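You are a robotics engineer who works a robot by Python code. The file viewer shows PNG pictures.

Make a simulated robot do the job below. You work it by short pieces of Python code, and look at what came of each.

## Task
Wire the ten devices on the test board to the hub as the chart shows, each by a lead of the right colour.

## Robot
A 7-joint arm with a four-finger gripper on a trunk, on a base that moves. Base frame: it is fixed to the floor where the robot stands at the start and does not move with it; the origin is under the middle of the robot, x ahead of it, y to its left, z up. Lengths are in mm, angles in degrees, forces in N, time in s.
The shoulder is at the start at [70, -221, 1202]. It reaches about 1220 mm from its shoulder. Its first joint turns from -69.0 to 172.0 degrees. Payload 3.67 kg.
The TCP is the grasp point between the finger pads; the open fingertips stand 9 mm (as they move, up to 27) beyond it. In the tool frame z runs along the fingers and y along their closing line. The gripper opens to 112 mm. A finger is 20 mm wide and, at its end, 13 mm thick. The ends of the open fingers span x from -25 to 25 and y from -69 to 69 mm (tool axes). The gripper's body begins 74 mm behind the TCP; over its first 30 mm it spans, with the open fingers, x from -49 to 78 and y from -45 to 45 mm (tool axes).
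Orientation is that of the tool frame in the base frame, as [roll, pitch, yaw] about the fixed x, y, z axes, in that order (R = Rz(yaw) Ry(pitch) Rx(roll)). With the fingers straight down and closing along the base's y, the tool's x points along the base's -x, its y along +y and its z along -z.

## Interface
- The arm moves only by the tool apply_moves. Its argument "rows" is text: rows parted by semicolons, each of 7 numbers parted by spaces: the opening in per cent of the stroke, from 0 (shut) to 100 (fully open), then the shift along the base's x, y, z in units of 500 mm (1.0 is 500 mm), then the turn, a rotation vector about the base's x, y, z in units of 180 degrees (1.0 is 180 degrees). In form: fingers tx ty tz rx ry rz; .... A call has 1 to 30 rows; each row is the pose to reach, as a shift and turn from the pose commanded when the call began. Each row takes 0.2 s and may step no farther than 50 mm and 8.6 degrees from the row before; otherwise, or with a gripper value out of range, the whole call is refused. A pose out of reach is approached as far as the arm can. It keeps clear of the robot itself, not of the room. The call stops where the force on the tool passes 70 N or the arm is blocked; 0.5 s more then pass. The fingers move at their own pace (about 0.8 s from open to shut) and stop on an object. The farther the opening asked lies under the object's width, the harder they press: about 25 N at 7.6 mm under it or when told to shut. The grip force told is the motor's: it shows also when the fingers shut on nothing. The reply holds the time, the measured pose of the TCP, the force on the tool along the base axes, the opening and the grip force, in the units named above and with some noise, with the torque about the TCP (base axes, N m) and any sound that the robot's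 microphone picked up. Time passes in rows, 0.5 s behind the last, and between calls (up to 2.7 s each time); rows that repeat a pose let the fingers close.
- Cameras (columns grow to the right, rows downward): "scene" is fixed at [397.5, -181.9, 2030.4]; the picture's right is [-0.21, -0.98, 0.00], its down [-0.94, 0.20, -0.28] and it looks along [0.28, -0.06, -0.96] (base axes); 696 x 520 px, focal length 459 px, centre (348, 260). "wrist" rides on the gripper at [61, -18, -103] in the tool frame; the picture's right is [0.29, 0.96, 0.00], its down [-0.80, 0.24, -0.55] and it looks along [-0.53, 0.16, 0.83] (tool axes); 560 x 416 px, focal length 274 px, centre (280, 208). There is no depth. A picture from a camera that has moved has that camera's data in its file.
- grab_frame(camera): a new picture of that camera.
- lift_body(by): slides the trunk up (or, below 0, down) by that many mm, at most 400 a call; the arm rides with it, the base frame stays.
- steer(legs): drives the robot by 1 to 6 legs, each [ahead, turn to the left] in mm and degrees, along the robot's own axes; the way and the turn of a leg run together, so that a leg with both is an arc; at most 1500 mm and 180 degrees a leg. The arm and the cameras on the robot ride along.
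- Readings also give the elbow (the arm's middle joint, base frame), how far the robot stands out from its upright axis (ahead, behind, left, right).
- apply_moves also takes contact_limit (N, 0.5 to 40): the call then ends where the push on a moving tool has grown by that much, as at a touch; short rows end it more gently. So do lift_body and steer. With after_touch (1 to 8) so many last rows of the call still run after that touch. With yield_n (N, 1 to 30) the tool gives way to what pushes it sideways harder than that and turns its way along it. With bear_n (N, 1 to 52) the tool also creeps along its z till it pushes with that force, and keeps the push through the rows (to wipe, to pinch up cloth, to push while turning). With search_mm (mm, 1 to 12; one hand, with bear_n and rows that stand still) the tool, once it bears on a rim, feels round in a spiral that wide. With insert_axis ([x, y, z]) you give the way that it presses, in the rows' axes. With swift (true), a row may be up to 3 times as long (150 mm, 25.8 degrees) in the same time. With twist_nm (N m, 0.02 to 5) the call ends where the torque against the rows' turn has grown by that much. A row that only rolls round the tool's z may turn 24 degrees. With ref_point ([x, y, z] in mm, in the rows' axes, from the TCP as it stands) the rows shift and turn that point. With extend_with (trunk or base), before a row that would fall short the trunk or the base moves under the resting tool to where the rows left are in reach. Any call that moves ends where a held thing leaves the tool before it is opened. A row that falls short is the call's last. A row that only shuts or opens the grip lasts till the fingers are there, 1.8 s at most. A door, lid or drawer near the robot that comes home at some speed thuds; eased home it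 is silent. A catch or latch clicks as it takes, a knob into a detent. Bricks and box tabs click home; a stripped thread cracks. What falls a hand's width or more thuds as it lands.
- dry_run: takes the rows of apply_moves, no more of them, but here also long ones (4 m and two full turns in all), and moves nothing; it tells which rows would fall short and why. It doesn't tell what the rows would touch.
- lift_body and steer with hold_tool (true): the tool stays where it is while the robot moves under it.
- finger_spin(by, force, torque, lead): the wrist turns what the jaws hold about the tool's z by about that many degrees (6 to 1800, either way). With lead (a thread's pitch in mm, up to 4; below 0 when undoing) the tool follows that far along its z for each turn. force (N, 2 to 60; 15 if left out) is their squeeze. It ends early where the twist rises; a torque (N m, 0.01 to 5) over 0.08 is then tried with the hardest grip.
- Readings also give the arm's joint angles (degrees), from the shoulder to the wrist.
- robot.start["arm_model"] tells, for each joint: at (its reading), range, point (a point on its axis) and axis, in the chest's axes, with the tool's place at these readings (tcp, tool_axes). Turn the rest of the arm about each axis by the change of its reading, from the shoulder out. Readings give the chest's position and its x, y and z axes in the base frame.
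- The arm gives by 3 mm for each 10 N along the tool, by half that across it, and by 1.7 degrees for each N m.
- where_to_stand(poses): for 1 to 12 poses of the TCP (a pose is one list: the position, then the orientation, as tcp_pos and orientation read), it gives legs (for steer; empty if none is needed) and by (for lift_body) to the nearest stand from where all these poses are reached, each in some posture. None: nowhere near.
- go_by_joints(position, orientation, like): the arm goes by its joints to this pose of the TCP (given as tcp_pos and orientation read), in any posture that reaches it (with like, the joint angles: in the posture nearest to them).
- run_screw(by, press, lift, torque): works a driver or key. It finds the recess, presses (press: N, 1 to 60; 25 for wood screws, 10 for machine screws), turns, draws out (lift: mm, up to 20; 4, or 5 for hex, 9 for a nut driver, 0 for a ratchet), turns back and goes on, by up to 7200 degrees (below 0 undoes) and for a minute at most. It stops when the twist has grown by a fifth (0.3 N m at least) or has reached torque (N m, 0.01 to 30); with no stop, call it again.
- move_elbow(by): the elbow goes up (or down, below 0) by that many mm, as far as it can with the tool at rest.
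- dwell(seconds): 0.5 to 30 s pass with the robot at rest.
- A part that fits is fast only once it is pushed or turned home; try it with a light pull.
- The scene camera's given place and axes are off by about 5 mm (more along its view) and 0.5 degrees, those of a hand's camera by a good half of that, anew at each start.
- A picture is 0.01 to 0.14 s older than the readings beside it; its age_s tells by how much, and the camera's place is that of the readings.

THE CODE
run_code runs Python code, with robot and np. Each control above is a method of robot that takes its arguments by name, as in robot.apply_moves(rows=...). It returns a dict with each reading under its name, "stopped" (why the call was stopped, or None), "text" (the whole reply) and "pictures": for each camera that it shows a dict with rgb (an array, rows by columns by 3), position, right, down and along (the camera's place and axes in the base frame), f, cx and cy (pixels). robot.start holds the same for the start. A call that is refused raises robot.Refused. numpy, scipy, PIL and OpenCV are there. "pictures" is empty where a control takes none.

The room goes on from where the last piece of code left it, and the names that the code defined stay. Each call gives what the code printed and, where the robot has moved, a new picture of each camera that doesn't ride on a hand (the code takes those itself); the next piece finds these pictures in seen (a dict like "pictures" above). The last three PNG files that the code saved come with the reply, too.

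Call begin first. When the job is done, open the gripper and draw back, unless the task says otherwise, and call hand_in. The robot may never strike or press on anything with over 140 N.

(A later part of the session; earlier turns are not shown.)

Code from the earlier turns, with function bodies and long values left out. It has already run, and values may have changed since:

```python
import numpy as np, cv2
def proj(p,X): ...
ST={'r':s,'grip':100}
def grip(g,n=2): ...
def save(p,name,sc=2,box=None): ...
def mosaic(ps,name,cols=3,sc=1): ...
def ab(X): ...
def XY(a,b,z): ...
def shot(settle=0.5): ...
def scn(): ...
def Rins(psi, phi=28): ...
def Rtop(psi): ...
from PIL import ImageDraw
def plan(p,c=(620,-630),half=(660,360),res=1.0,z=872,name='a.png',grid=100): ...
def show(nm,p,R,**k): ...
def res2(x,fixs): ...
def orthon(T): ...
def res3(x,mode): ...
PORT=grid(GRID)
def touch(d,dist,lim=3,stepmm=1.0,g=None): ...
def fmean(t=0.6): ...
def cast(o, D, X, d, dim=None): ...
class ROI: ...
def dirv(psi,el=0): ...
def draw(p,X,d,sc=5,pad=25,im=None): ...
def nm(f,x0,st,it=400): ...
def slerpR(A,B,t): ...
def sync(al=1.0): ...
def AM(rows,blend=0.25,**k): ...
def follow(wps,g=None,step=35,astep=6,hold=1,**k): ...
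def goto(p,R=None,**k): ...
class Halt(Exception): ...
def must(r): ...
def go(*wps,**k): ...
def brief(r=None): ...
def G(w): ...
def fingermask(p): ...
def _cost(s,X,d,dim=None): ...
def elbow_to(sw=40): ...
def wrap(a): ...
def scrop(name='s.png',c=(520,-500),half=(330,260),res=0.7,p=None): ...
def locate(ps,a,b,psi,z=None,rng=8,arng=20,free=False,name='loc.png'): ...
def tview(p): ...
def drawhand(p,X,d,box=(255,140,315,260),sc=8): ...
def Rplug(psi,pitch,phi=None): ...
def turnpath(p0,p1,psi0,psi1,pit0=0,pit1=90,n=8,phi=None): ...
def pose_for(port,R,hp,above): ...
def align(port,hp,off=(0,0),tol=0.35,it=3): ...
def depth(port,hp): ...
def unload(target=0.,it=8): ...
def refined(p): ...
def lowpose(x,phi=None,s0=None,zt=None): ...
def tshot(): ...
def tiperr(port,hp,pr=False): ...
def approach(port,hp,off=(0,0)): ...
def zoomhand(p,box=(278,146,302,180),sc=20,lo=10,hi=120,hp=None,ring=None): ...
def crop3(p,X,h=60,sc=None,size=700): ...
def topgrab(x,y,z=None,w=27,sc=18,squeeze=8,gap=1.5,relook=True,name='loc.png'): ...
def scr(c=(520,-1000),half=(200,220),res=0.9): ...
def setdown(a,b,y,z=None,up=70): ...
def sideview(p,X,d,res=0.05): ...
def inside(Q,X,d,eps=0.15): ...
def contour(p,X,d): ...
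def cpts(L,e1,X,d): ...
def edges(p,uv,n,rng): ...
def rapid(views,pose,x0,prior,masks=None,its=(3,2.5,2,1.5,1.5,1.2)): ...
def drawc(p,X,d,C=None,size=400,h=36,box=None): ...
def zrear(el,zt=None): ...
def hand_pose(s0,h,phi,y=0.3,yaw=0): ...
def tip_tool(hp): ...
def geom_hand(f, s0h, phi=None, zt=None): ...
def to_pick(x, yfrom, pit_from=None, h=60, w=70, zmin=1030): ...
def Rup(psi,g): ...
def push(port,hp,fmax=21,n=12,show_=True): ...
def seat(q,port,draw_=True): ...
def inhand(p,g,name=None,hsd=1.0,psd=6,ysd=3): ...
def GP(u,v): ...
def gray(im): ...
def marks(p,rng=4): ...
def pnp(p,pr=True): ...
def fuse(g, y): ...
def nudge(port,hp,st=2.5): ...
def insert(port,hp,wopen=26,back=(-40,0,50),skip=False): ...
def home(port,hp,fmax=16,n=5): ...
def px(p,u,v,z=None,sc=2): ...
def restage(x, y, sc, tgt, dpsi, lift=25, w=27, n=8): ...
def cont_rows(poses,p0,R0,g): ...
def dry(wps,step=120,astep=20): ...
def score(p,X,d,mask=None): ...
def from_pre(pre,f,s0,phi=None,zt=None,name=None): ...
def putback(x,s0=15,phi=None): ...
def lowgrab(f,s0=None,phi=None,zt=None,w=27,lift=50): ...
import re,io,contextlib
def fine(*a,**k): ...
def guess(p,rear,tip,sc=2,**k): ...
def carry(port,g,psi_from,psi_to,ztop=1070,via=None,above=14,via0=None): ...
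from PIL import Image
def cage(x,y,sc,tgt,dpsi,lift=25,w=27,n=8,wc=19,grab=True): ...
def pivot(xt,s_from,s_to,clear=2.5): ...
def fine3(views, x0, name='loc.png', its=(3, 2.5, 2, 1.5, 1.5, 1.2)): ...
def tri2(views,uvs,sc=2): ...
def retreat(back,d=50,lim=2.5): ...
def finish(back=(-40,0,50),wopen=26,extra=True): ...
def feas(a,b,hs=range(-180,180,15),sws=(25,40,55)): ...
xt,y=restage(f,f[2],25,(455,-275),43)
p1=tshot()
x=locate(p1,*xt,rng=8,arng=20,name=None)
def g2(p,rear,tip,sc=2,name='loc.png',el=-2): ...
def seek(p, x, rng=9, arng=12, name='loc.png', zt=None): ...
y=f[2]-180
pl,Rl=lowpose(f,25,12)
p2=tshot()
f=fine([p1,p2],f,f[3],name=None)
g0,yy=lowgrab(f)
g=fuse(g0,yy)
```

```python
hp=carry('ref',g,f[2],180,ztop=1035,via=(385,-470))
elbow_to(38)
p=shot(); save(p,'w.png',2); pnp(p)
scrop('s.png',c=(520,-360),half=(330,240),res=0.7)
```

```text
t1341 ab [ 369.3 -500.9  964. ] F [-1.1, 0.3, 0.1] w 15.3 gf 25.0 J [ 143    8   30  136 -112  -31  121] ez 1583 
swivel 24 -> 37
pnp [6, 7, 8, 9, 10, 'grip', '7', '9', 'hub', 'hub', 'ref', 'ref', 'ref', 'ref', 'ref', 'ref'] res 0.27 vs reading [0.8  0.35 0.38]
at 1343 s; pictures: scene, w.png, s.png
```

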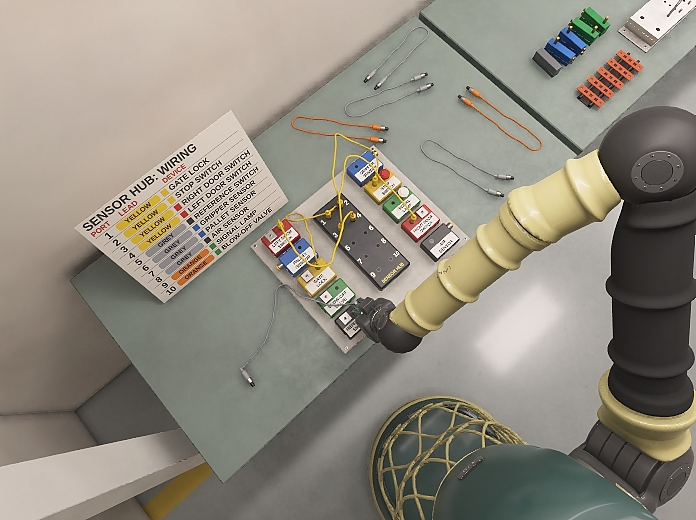

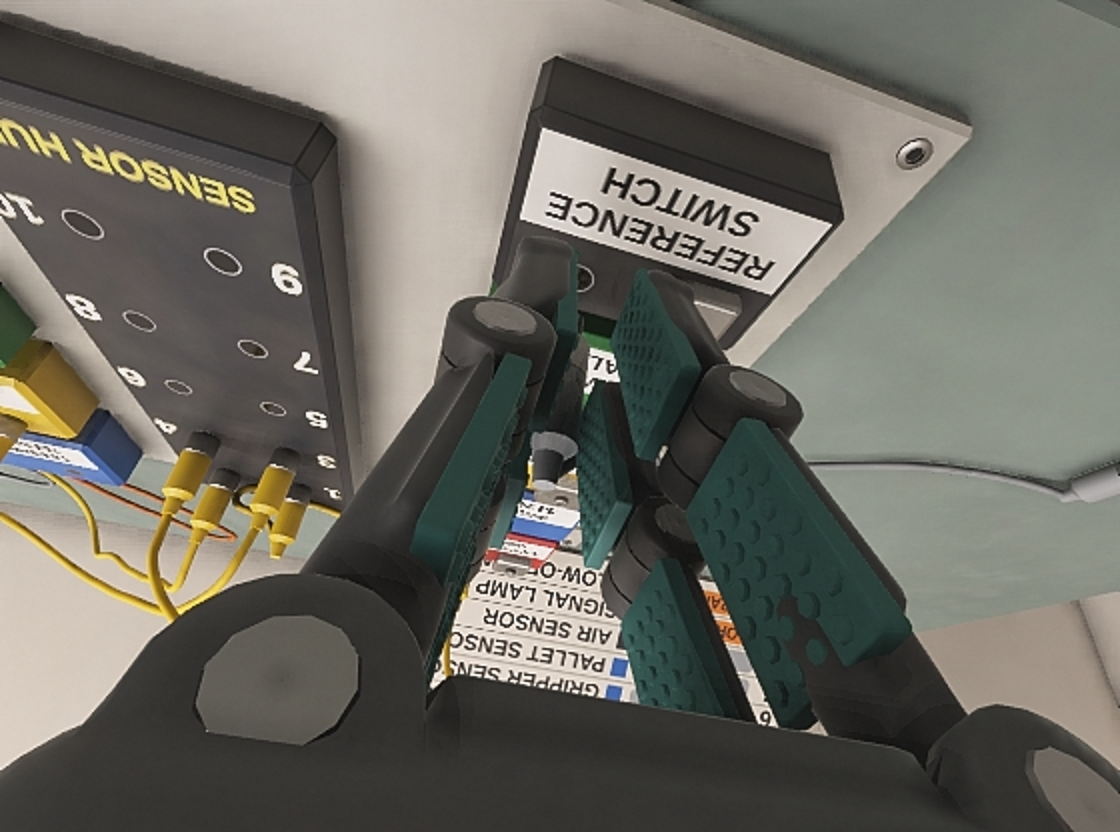

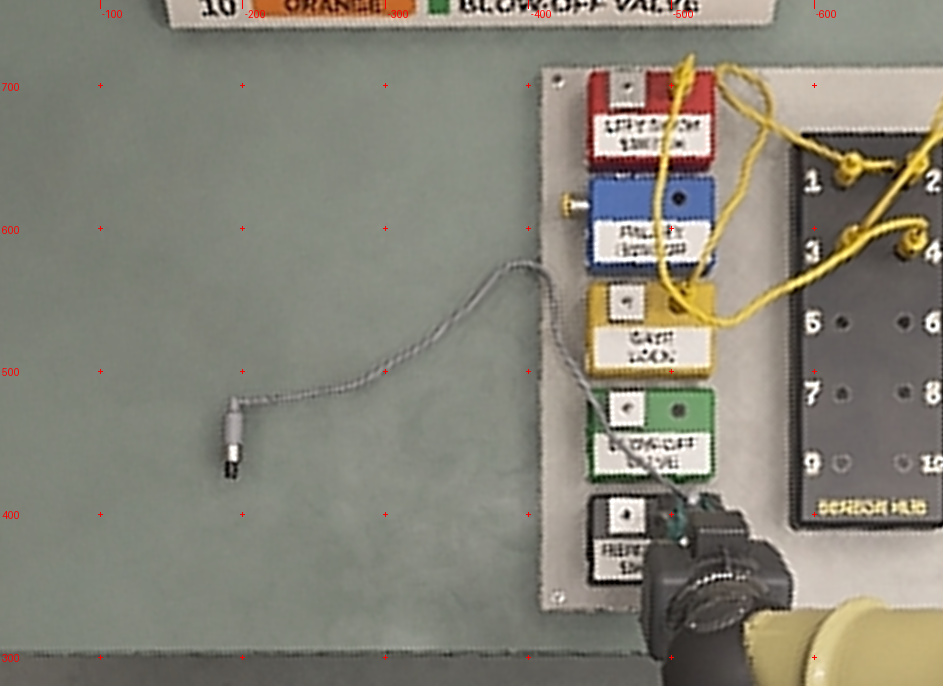

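```python
ok=insert('ref',hp,back=(-30,10,50)); print(ok)
p=shot(); save(p,'w.png',2)
scrop('s.png',c=(520,-360),half=(330,240),res=0.7)
```

```text
pnp [5, 7, 8, 9, 10, 'grip', '7', '9', 'hub', 'hub', 'ref', 'ref', 'ref', 'ref', 'ref', 'ref'] res 0.29 vs reading [0.89 0.38 0.33]
hover err [ 1.58 -0.39 14.07] 16
low err [0.58 0.1  4.52] 13
touch at [-0.25 -0.21 -3.43] 11 F [-0.68  0.73 -1.26] stopped
  0 F [-0.1 -0.4  3.3] tip [-0.3 -0.2 -4.7] 13 
  1 F [-0.  -0.3  8.2] tip [-0.3 -0.2 -6.3] 9 
  2 F [-1.  -1.7  9. ] tip [-0.2 -0.2 -6.8] 9 
  >> heard: snap
  3 F [-1.   0.1  8.5] tip [  0.3  -0.2 -10.5] 6 
  home F [-0.  -0.5  8.7] tip [  0.3  -0.2 -11.2] 8 
  home F [-0.1 -0.6 13. ] tip [  0.2  -0.2 -11.5] 7 
  home F [ 0.1 -1.8 17. ] tip [  0.   -0.3 -12.3] 4 
pull -2.8 gave 0.1
t1373 ab [ 318.1 -492.1 1032.2] F [0.2, 0.5, 0.3] w 25.6 gf 0.1 J [146  19  42 141 -99 -44 110] ez 1588 
True
at 1373 s; pictures: scene, w.png, s.png
```

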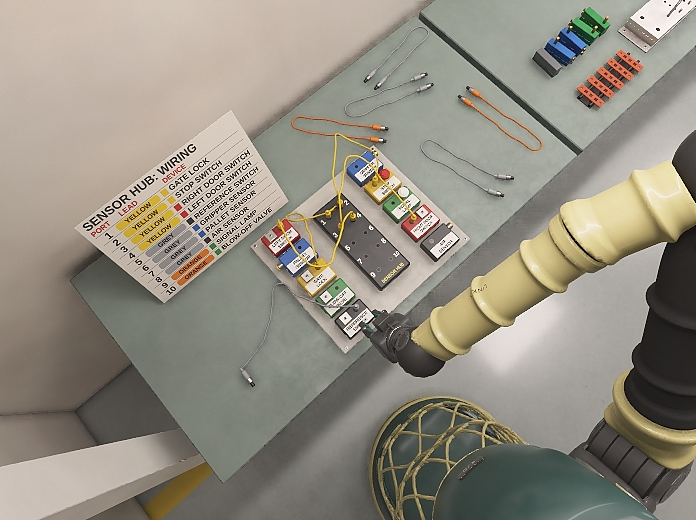

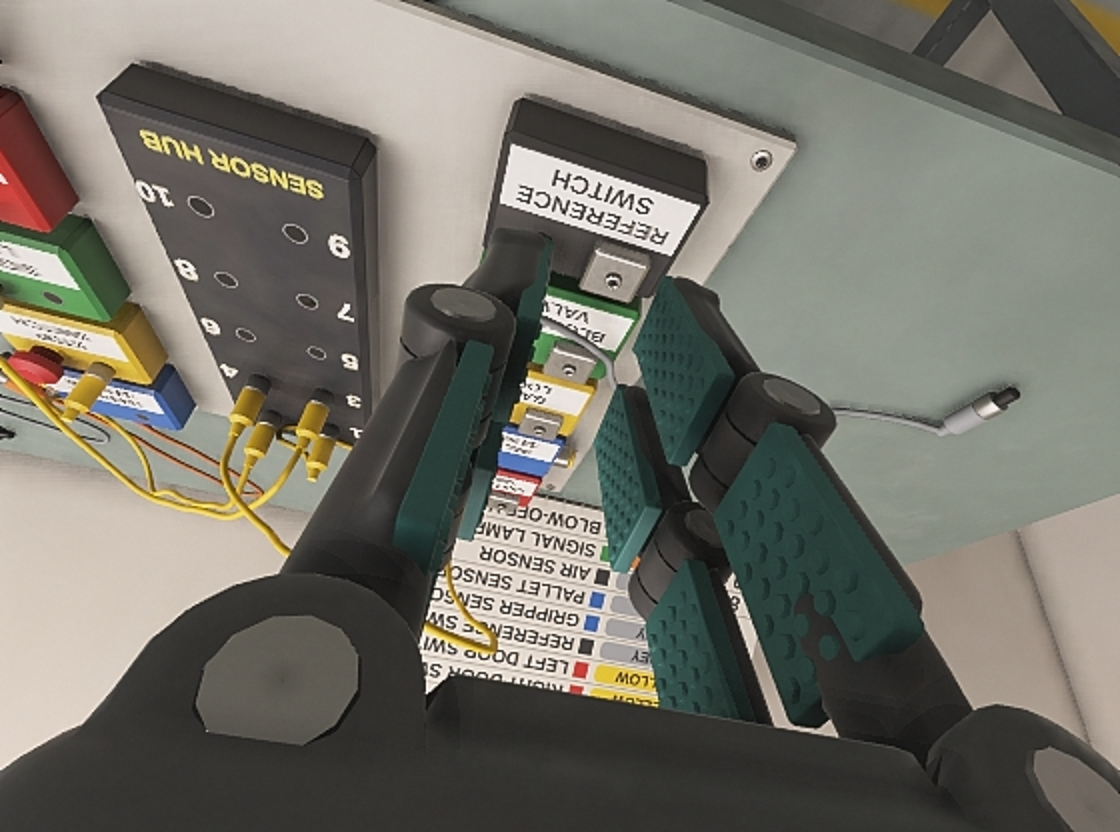

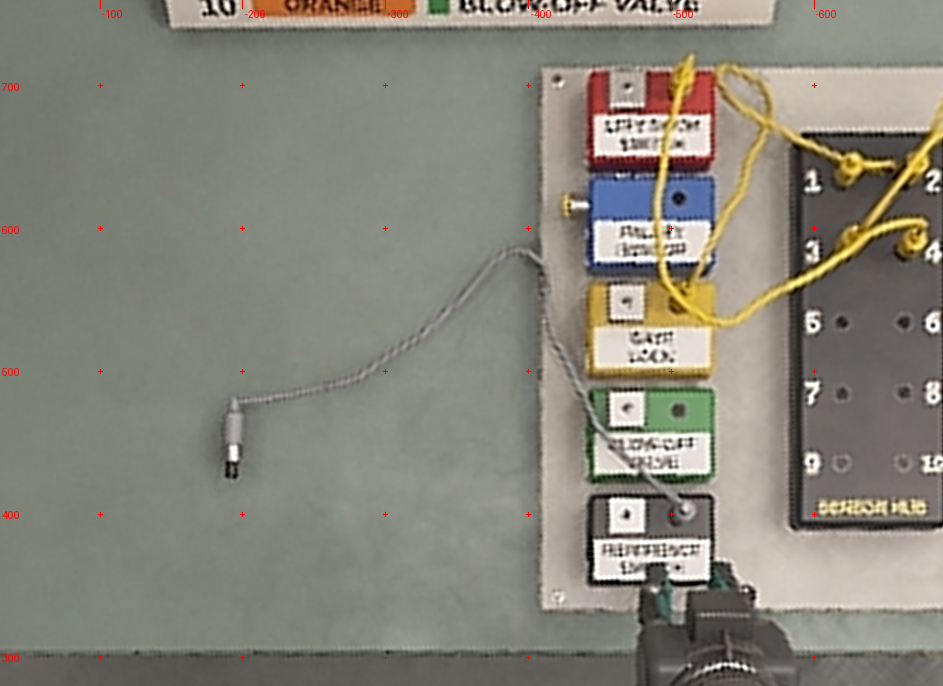

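```python
go((XY(330,-470,1100),ST['cR']),step=20); grip(100)
go((XY(400,-300,1100),Rtop(0)),(XY(470,-195,1010),Rtop(0)),step=30)
elbow_to(38)
p1=tshot(); save(p1,'w.png',2)
f=seek(p1,(470,-196,178))
```

```text
swivel 45 -> 45
fine a,b,psi,el,z [ 470.8 -194.5  178.    -2.1  870.5] dz -0.8 score 0.64
at 1379 s; pictures: scene, w.png, loc.png
```

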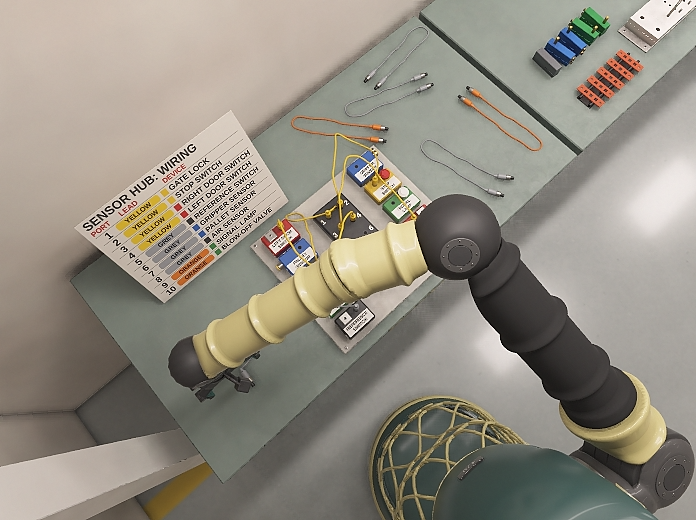

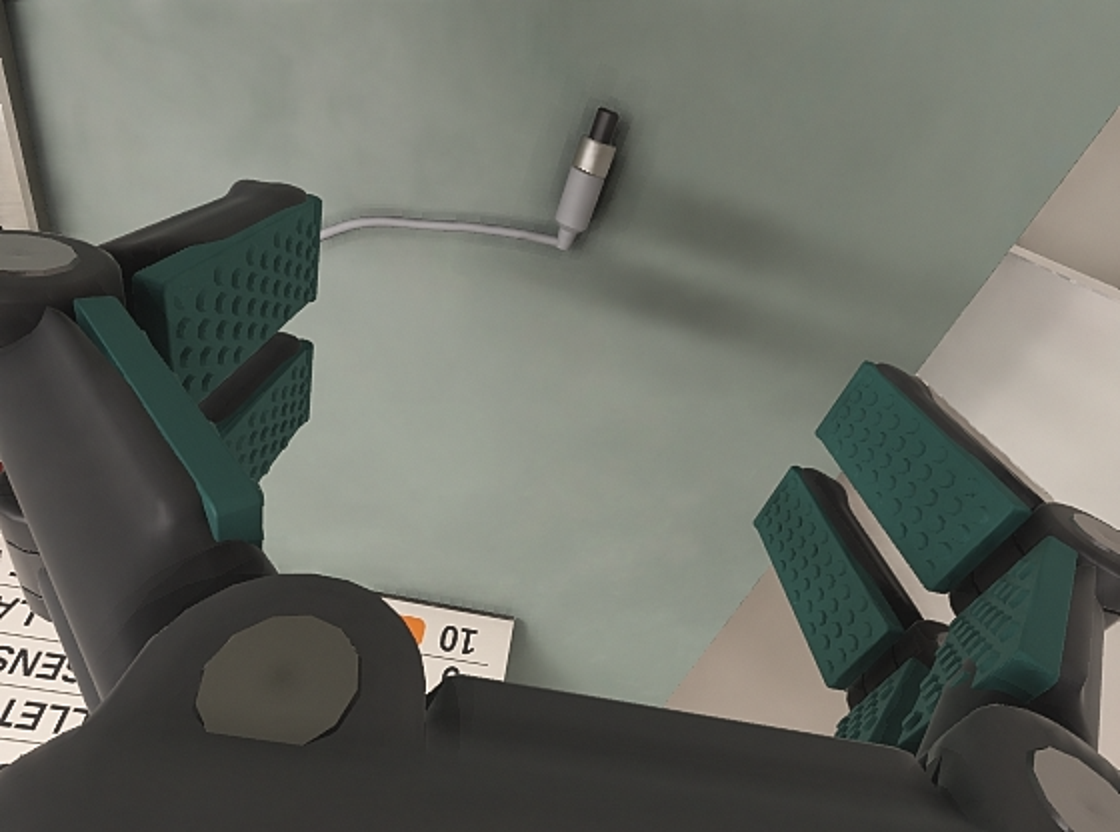

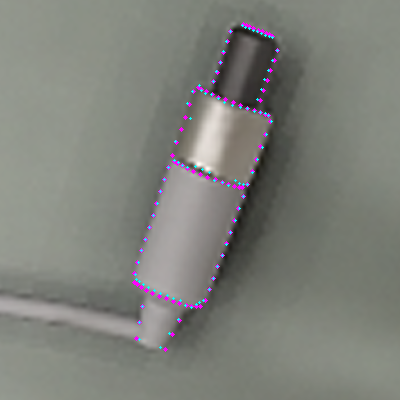

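```python
xt,y=restage(f,f[2]-180,27,(440,-245),-26)
go((XY(445,-250,1010),Rtop(y)),g=100)
p1=tshot(); f=seek(p1,xt,name=None)
elbow_to(15)
to_pick(f,f[2]+180)
elbow_to(28)
p2=tshot(); save(p2,'w.png',2); f=fine([p1,p2],f,f[3],name='loc.png')
```

```text
t1385 ab [ 443.3 -192.8  888.1] F [0.7, -0.8, 0.1] w 14.9 gf 17.3 J [116  -9  52  92 -58 -52  80] ez 1391 
STOPPED stopped in row 7: the force on the tool changed by as much as was asked; the commanded pose now lies on the row's line, as far along as the tool got
t1391 ab [ 416.7 -231.3  888.2] F [-0.4, 0.2, 0.6] w 14.9 gf 17.3 J [122  -9  48 100 -55 -45 105] ez 1434 stopped in row 7: the force on the tool changed by as much as was asked; the commanded pose now lies on the row's line, as far along as the tool got
fine a,b,psi,el,z [ 440.9 -243.9  152.6   -1.7  871. ] dz -0.0 score 0.66
swivel 38 -> 16
t1401 ab [ 440.9 -245.3  954.9] F [0.3, -0.7, -0.7] w 69.6 gf 0.0 J [103   3  52  76   2 -81  59] ez 1284 
swivel 51 -> 31
fine a,b,psi,el,z [ 443.3 -245.6  152.4   -2.   871.1] dz -0.1 score 0.62
at 1403 s; pictures: scene, w.png, loc.png
```

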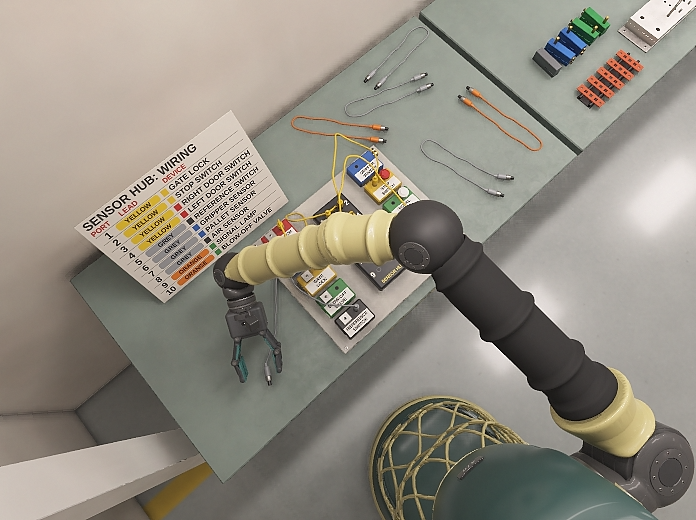

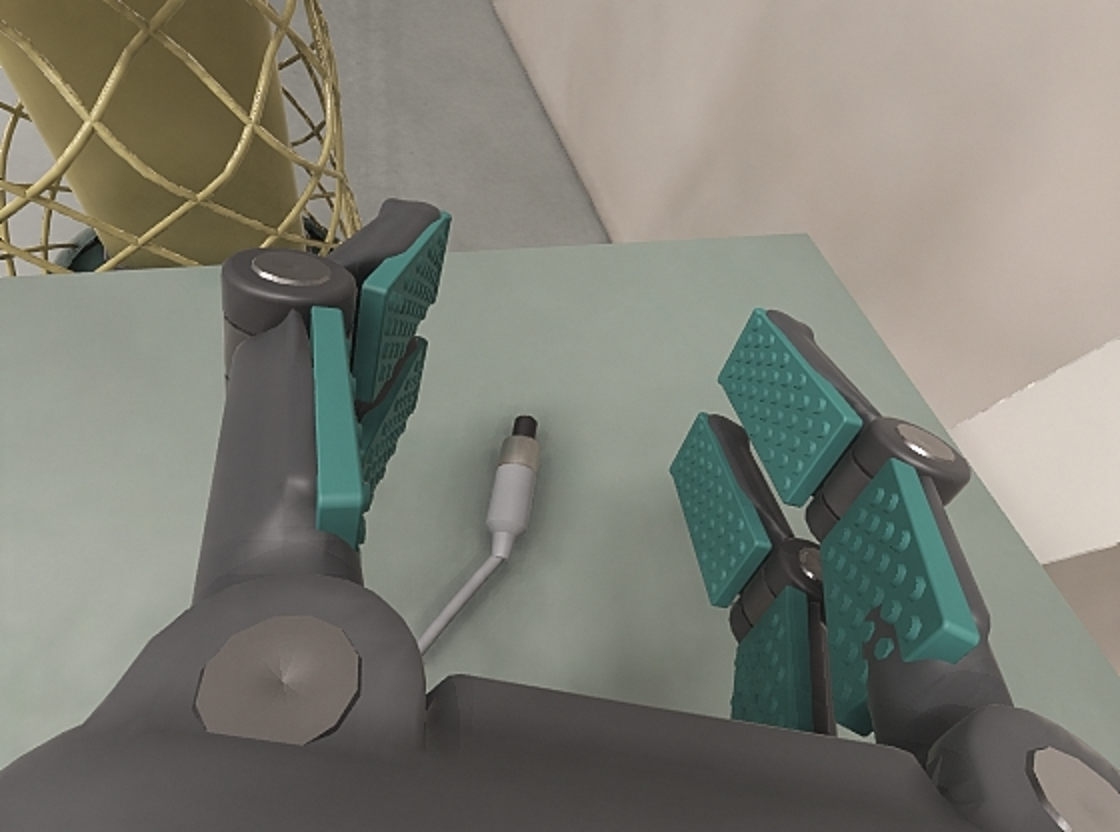

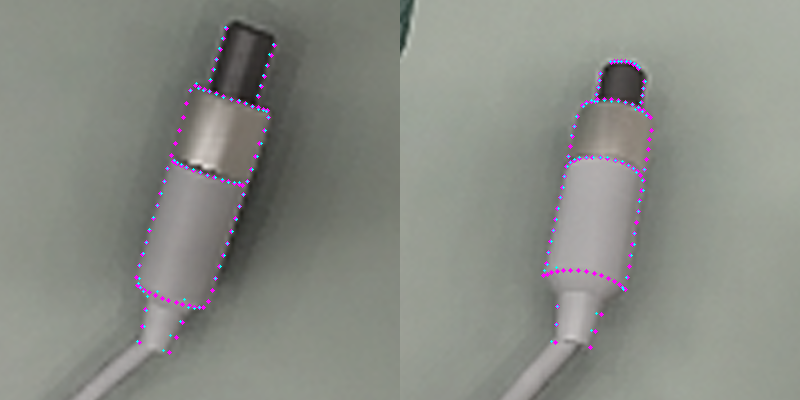

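```python
g0,yy=lowgrab(f); g=fuse(g0,yy)
hp=carry(5,g,f[2],215,ztop=1030,via=(420,-635))
elbow_to(38)
p=shot(); save(p,'w.png',2); pnp(p)
scrop('s.png',c=(520,-560),half=(260,220),res=0.55)
```

```text
touch -0.8 stopped in row 8: th pos err [ 0.1   2.14 -0.78]
fine a,b,psi,el,z [ 442.6 -247.8  151.6   -2.1  871.2] dz 0.0 score 0.51
fine a,b,psi,el,z [ 442.6 -247.7  151.7   -1.5  870.8] dz 0.0 score 0.51
from pre [12.3  7.9 23.5] yaw off -0.7 side 2.2
t1409 ab [ 443.7 -243.6  893.5] F [1.0, 1.6, 0.7] w 14.4 gf 24.7 J [106  -7  34  72  18 -83  45] ez 1302 
geom [12.3  7.9 23.5] seen [11.5  7.5 22.  -0.2 -0.3] tip lat diff -1.4 y -0.7 res 0.17
use [11.6  7.3 24.9  0.  -0.9]
t1424 ab [ 504.3 -627.5  963. ] F [-0.6, 0.6, -0.1] w 14.8 gf 24.7 J [142  18  13 119 -46  -8   2] ez 1552 
swivel 22 -> 36
pnp [6, 7, 8, 9, 'blow', '2', '4', '6', 'blow', 'blow', 'blow', 'blow', 'blow', 'blow'] res 0.25 vs reading [ 0.82 -0.28  0.27]
at 1426 s; pictures: scene, hand.png, w.png, s.png
```

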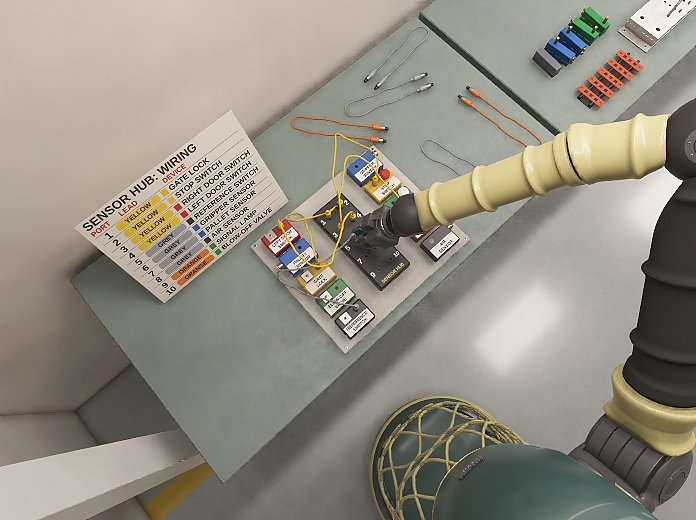

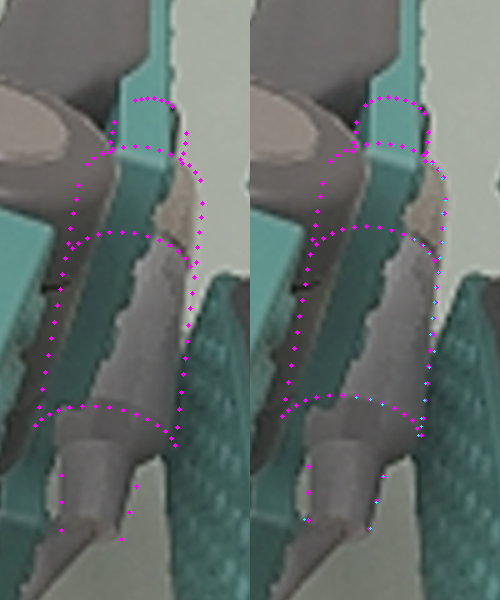

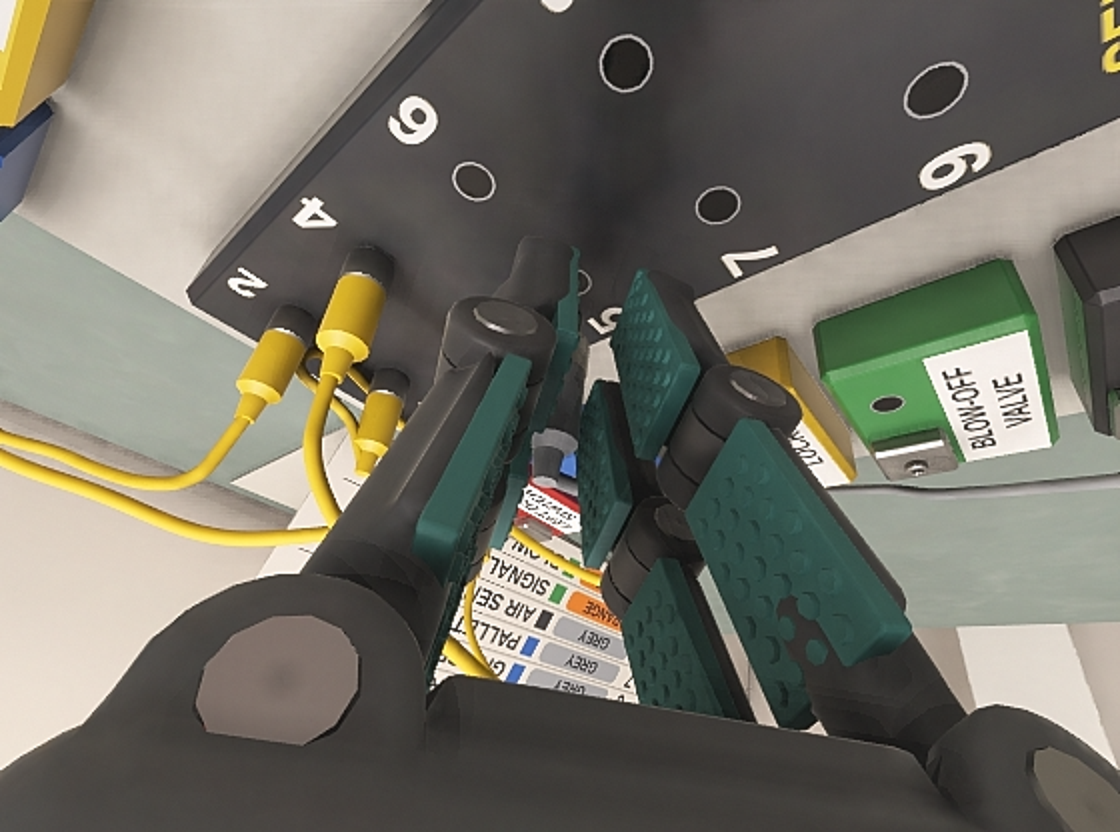

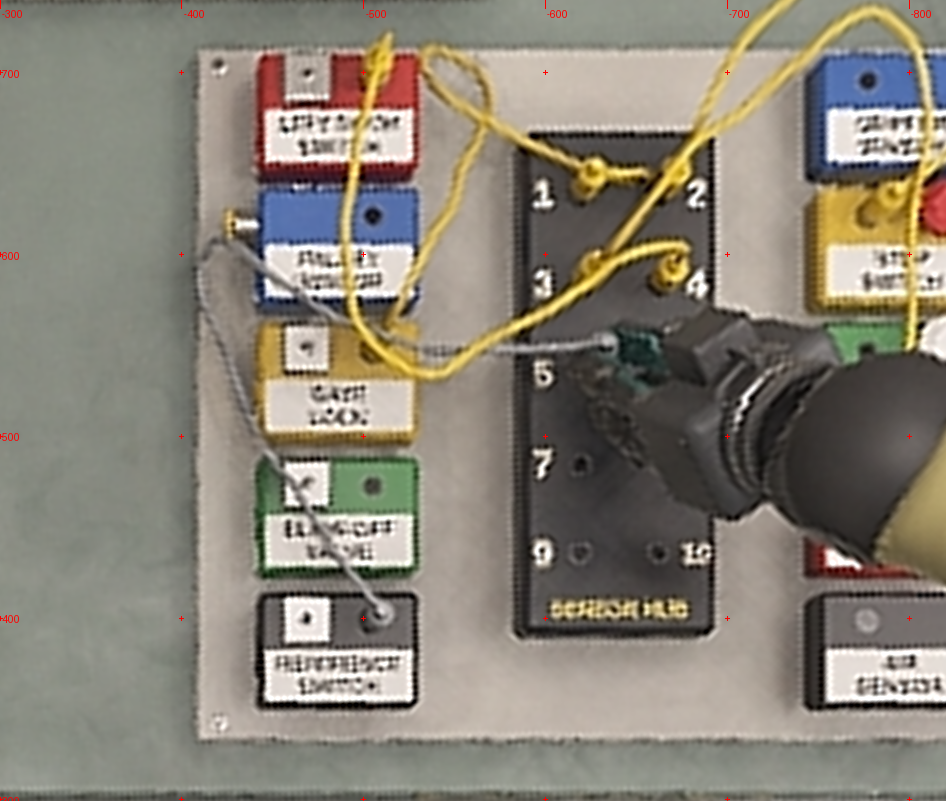

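```python
ok=insert(5,hp,back=(-35,-25,45)); print(ok)
p=shot(); save(p,'w.png',2)
scrop('s.png',c=(620,-880),half=(420,350),res=0.75)
```

```text
pnp [6, 7, 8, 9, 'blow', '2', '4', '6', 'blow', 'blow', 'blow', 'blow', 'blow', 'blow'] res 0.25 vs reading [ 0.77 -0.31  0.38]
hover err [ 0.04 -0.21 13.66] 14
low err [0.56 0.68 5.01] 14
touch at [ 0.   -0.38 -2.08] 12 F [-1.39  0.71  0.57] stopped
nudge F [-0.2  0.6  3.6] tip [-0.  -0.4 -2.9] 10
nudge F [-0.3  0.9  3.5] tip [-0.  -0.4 -4.1] 12
  0 F [-0.8  0.2  7.7] tip [-0.  -0.4 -5.5] 12 
  1 F [-0.1 -0.2  9.2] tip [ 0.5 -0.1 -8.7] 12 
  >> heard: snap
  2 F [-0.7  0.4  9.2] tip [  0.5  -0.1 -10.2] 12 
  home F [-1.1  0.5 11.2] tip [  0.5  -0.1 -10.7] 12 
  home F [ 0.7 -1.1 15.2] tip [  0.6  -0.  -10.7] 11 
pull -4.1 gave -0.4
t1456 ab [ 451.7 -664.5 1029.2] F [0.6, -0.1, 0.5] w 25.5 gf 0.1 J [148  39  22 125 -73 -27  20] ez 1517 
True
at 1456 s; pictures: scene, w.png, s.png
```

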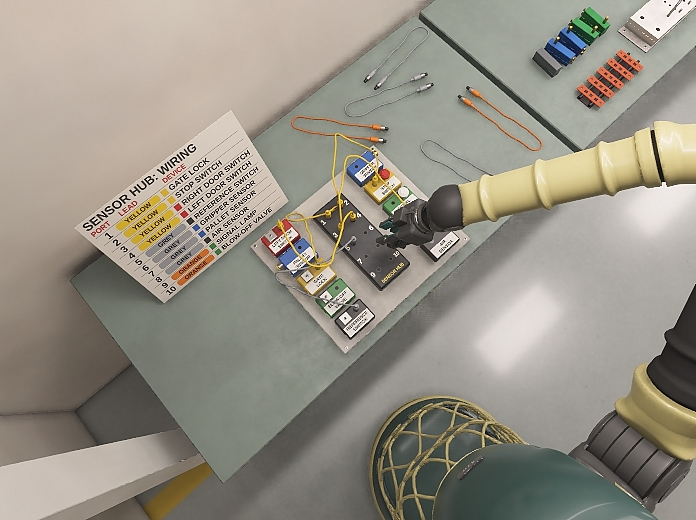

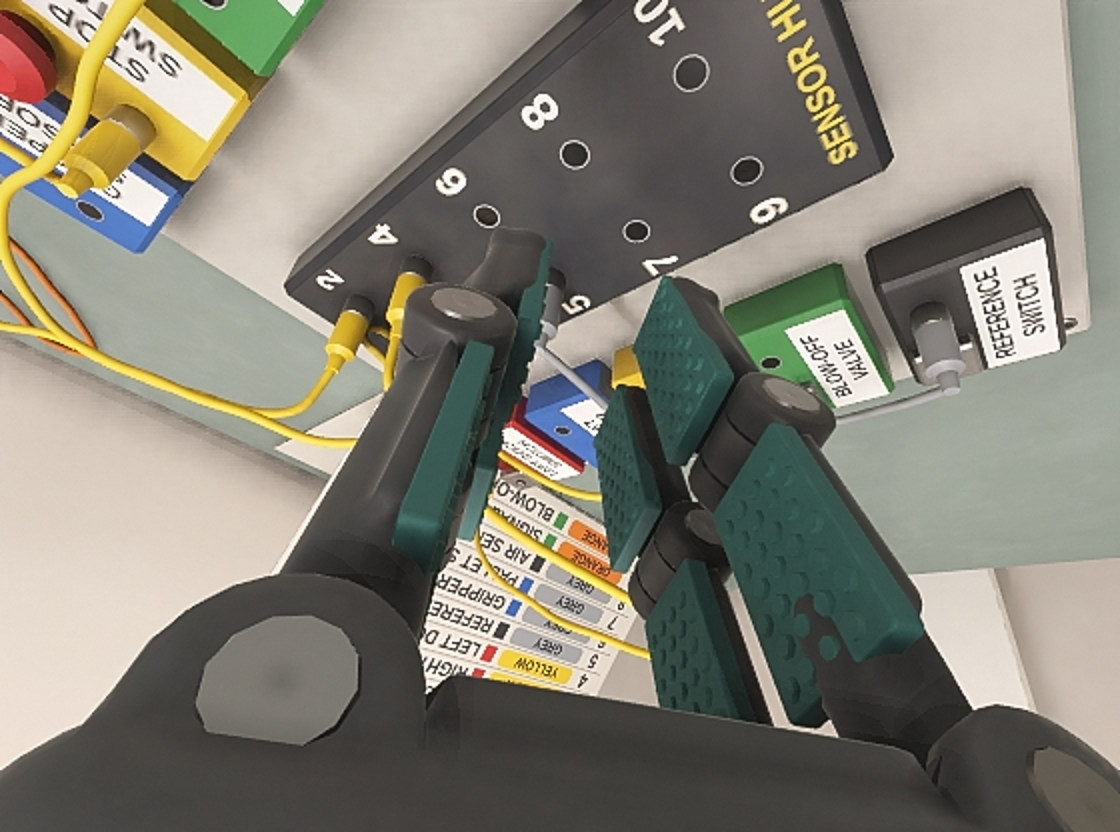

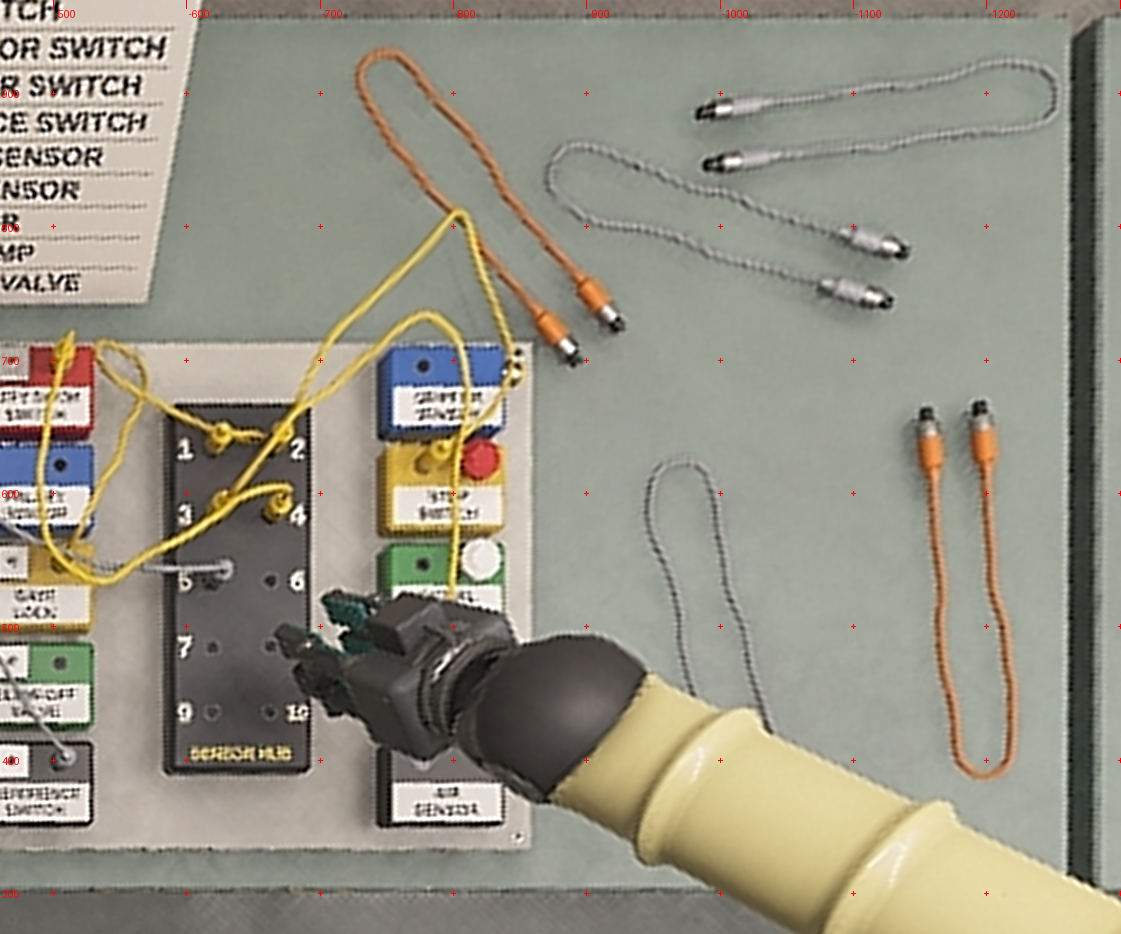

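```python
go((XY(440,-680,1130),ST['cR']),step=20); grip(100)
V=[]
for (a,b,z,y) in [(520,-720,1170,0),(640,-680,1170,0),(720,-760,1160,10),(680,-880,1150,20),(560,-880,1150,20)]:
    go((XY(a,b,z),Rins(y,-12)),step=30)
    if len(V)==0: elbow_to(38)
    V.append(refined(tshot()))
mosaic([p['rgb'] for p in V],'m.png',3,1)
def cmask(p,col):
    hsv=cv2.cvtColor(p['rgb'],cv2.COLOR_RGB2HSV); H,S,Vv=hsv[...,0],hsv[...,1],hsv[...,2]
    if col=='y': m=(H>19)&(H<32)&(S>120)&(Vv>80)
    if col=='o': m=(H>6)&(H<17)&(S>120)&(Vv>90)
    return cv2.dilate(m.astype(np.uint8),np.ones((2,2)))>0
HANDM=np.zeros((416,560),np.uint8)
cv2.fillPoly(HANDM,[np.array([(0,110),(55,118),(120,86),(165,95),(160,210),(135,245),(140,283),(200,300),(215,338),(415,365),(372,260),(395,228),(405,215),(432,176),(450,180),(520,250),(560,250),(560,416),(0,416)])],1); HANDM=HANDM>0
def carve(V,col,ar,br,zr,st=2.5,need=3):
    A,B,Z=np.meshgrid(np.arange(*ar,st),np.arange(*br,st),np.arange(*zr,st),indexing='ij'); A=A.ravel();B=B.ravel();Z=Z.ravel()
    X=A[:,None]*XY(1,0,0)+B[:,None]*XY(0,1,0)+Z[:,None]*np.array([0,0,1.]); cnt=np.zeros(len(A),int); idx=np.arange(len(A))
    for p in V:
        D=X[idx]-np.array(p['position']); zc=D@np.array(p['along']); u=(p['f']*(D@np.array(p['right']))/zc+p['cx']); v=(p['f']*(D@np.array(p['down']))/zc+p['cy'])
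        H_,W_=p['rgb'].shape[:2]; vis=(zc>20)&(u>=0)&(u<W_)&(v>=0)&(v<H_); ui=np.clip(u,0,W_-1).astype(int); vi=np.clip(v,0,H_-1).astype(int)
        vis&=~HANDM[vi,ui]; m=cmask(p,col)[vi,ui]
        cnt[idx[vis&m]]+=1; idx=idx[~vis|m]
    idx=idx[cnt[idx]>=need]; return np.c_[A[idx],B[idx],Z[idx]]
def heightmap(pts,c,half,name='h.png',res=0.5):
    im=Image.fromarray((plan(SC0,c,half,res,z=903,name=None)*0.45).astype(np.uint8)); d=ImageDraw.Draw(im); lab=[]
    for a,b,z in pts[np.argsort(pts[:,2])]:
        u=(c[1]+half[0]-b)/res; v=(c[0]+half[1]-a)/res; col=tuple(int(x) for x in cv2.applyColorMap(np.uint8([[np.clip((z-870)/200*255,0,255)]]),cv2.COLORMAP_JET)[0,0][::-1]); d.ellipse([u-2,v-2,u+2,v+2],fill=col)
    for a,b,z in pts[np.argsort(-pts[:,2])]:
        if all(np.linalg.norm(np.array([a,b,z])-l)>28 for l in lab):
            lab.append(np.array([a,b,z])); d.text(((c[1]+half[0]-b)/res+5,(c[0]+half[1]-a)/res-5),'%d'%z,fill=(255,255,255))
    for k,X in PORT.items():
        a,b,_=ab(X); u=(c[1]+half[0]-b)/res; v=(c[0]+half[1]-a)/res; d.ellipse([u-7,v-7,u+7,v+7],outline=(255,0,255))
    im.save(name)
SC0=scn()
pts=carve(V,'y',(430,850),(-900,-560),(866,1090)); pts=pts[pts[:,2]>908]; print(len(pts))
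heightmap(pts,(640,-730),(200,230))
```

```text
swivel 37 -> 37
pnp [6, 7, 8, 9, 10, 'blow', 'lamp', 'grip', '2', '3', '4', '6', '7', '8', '9', '10', 'hub', 'hub', 'hub', 'ref', 'ref', 'ref', 'ref', 'ref', 'ref', 'blow', 'blow', 'blow', 'blow', 'gate', 'gate', 'gate', 'gate', 'gate', 'pal', 'rdoor', 'rdoor', 'rdoor', 'rdoor', 'rdoor', 'rdoor', 'lamp', 'lamp', 'lamp', 'lamp', 'lamp', 'stop', 'stop', 'stop', 'grip', 'grip'] res 0.19 vs reading [-0.12  0.1  -0.83]
pnp [6, 'blow', 'pal', 'lamp', 'grip', '1', '2', '3', '4', '5', '6', '7', 'blow', 'blow', 'gate', 'gate', 'gate', 'pal', 'pal', 'pal', 'pal', 'left', 'left', 'left', 'left', 'left', 'left', 'stop', 'stop', 'stop', 'stop', 'stop', 'grip', 'grip'] res 0.18 vs reading [-0.69 -0.19 -0.69]
pnp [6, 'pal', 'grip', '2', '4', 'gate', 'pal', 'pal', 'pal', 'left', 'left', 'stop', 'stop', 'grip', 'grip'] res 0.28 vs reading [ 0.35 -1.07  0.01]
pnp [6, 7, 8, 10, 'lamp', 'grip', '2', '4', '6', '8', '10', 'lamp', 'lamp', 'lamp', 'lamp', 'stop', 'stop', 'stop', 'stop', 'grip', 'grip'] res 0.35 vs reading [-0.74 -0.28 -0.  ]
pnp [9, 10, 'blow', 'air', '6', '8', '10', 'hub', 'hub', 'hub', 'air', 'air', 'air', 'air', 'rdoor', 'rdoor', 'rdoor', 'rdoor', 'rdoor', 'rdoor', 'lamp', 'lamp', 'lamp', 'lamp', 'stop', 'stop', 'stop'] res 0.20 vs reading [-1.54 -0.99 -0.11]
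10197
at 1471 s; pictures: scene, m.png, h.png
```

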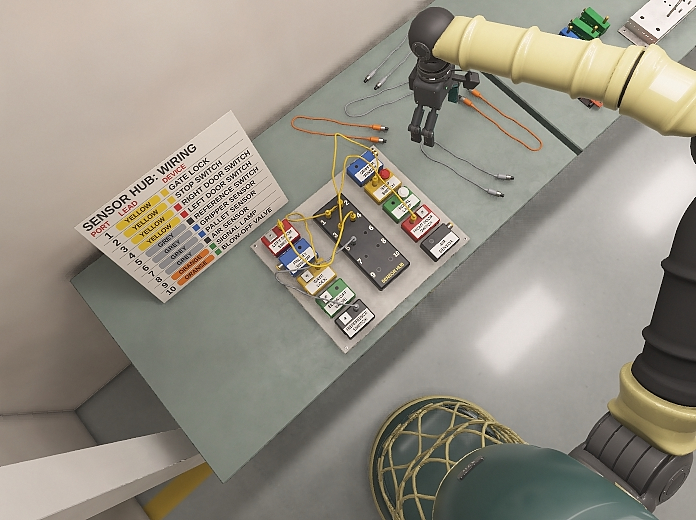

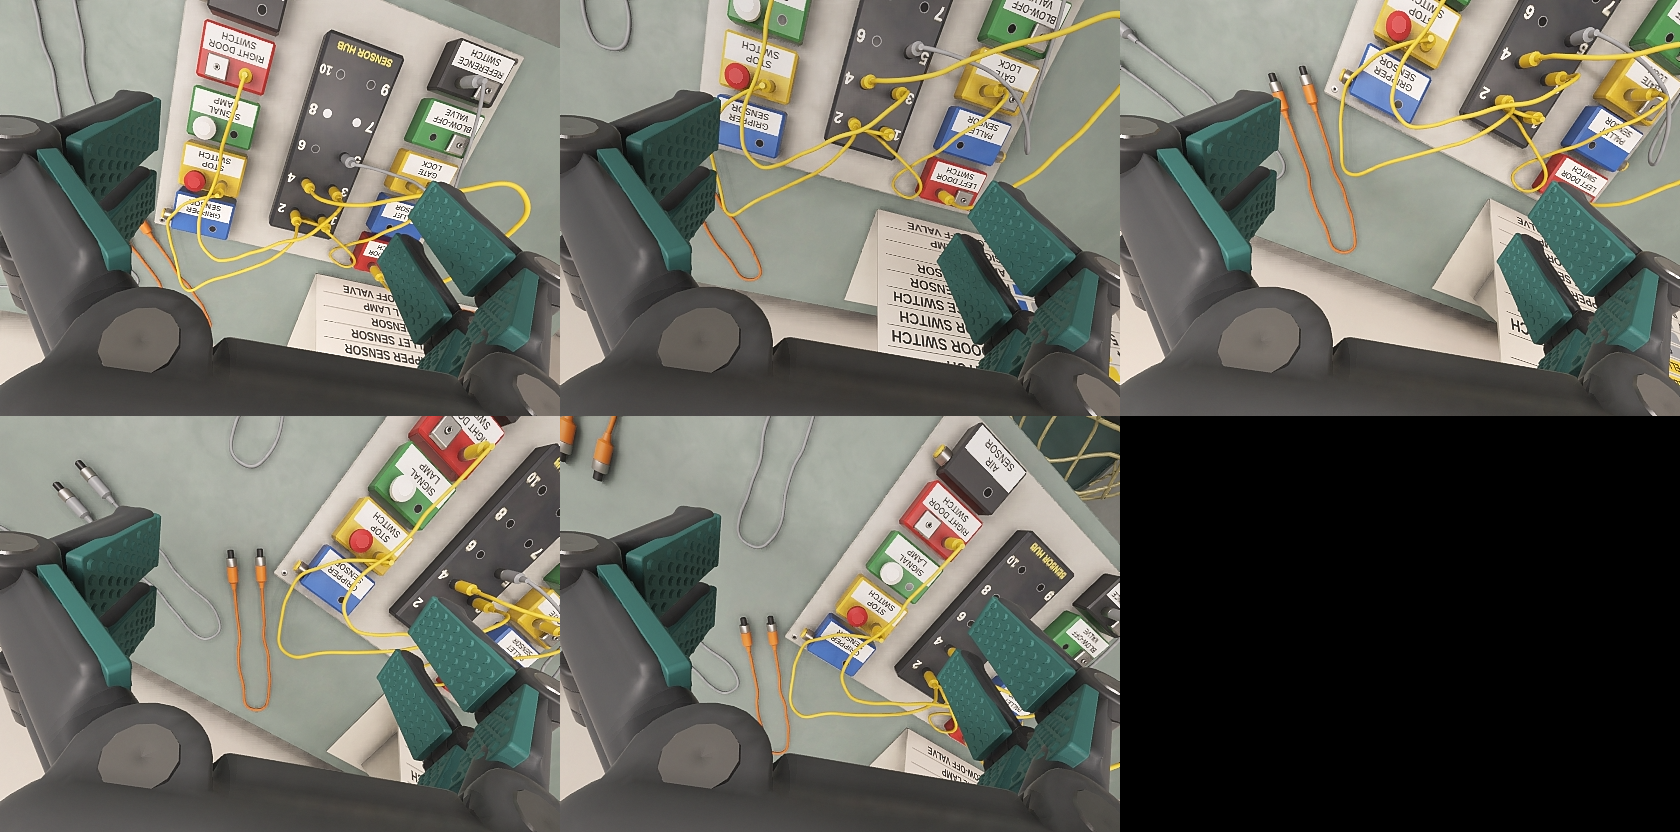

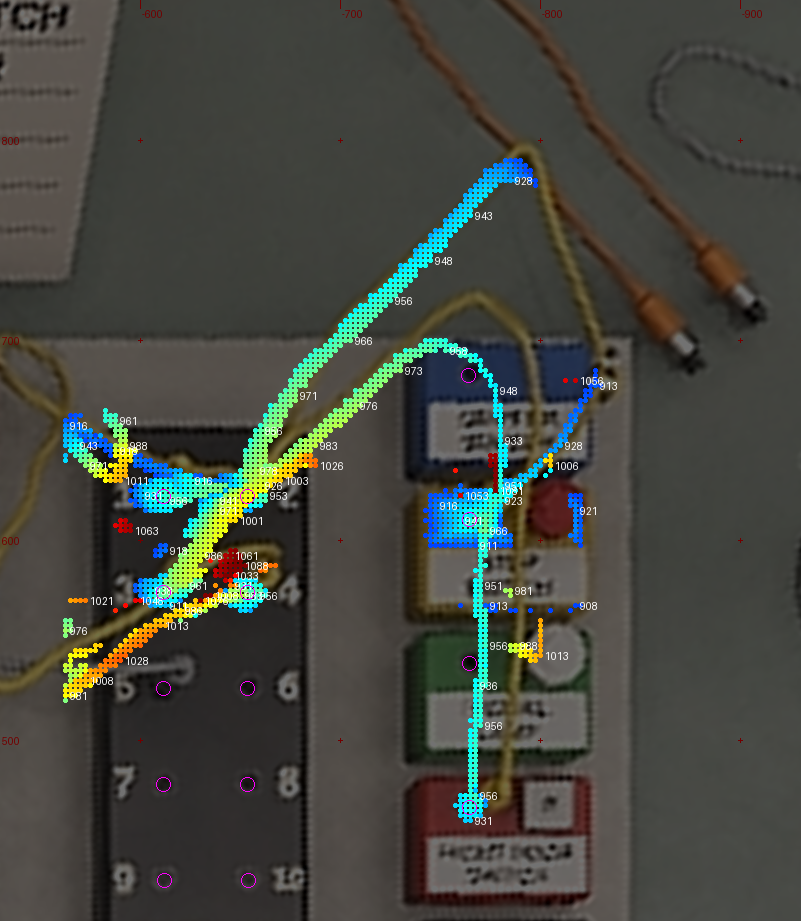

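```python
go((XY(440,-1020,1100),Rtop(35)),(XY(420,-1040,1010),Rtop(45)),step=30)
elbow_to(38)
p1=tshot(); save(p1,'w.png',2)
f=seek(p1,(415,-1050,-135),rng=14,arng=16)
pl,Rl=lowpose(f,25,13); show('low',pl,Rl,sws=(10,25,40,55))
```

```text
swivel 61 -> 39
fine a,b,psi,el,z [  412.6 -1045.8  -141.     -1.3   868.6] dz -2.2 score 0.60
low
    10 [118  22   0  85 -60 -88 -23] margin 26 ez 1377 
    25 [117  32  11  85 -70 -98 -18] margin 17 ez 1354 
    40 [ 113   41   25   85  -80 -108  -15] margin 6 ez 1311 
    55 [ 105   49   42   85  -90 -119  -14] margin -3 ez 1253
at 1476 s; pictures: scene, w.png, loc.png
```

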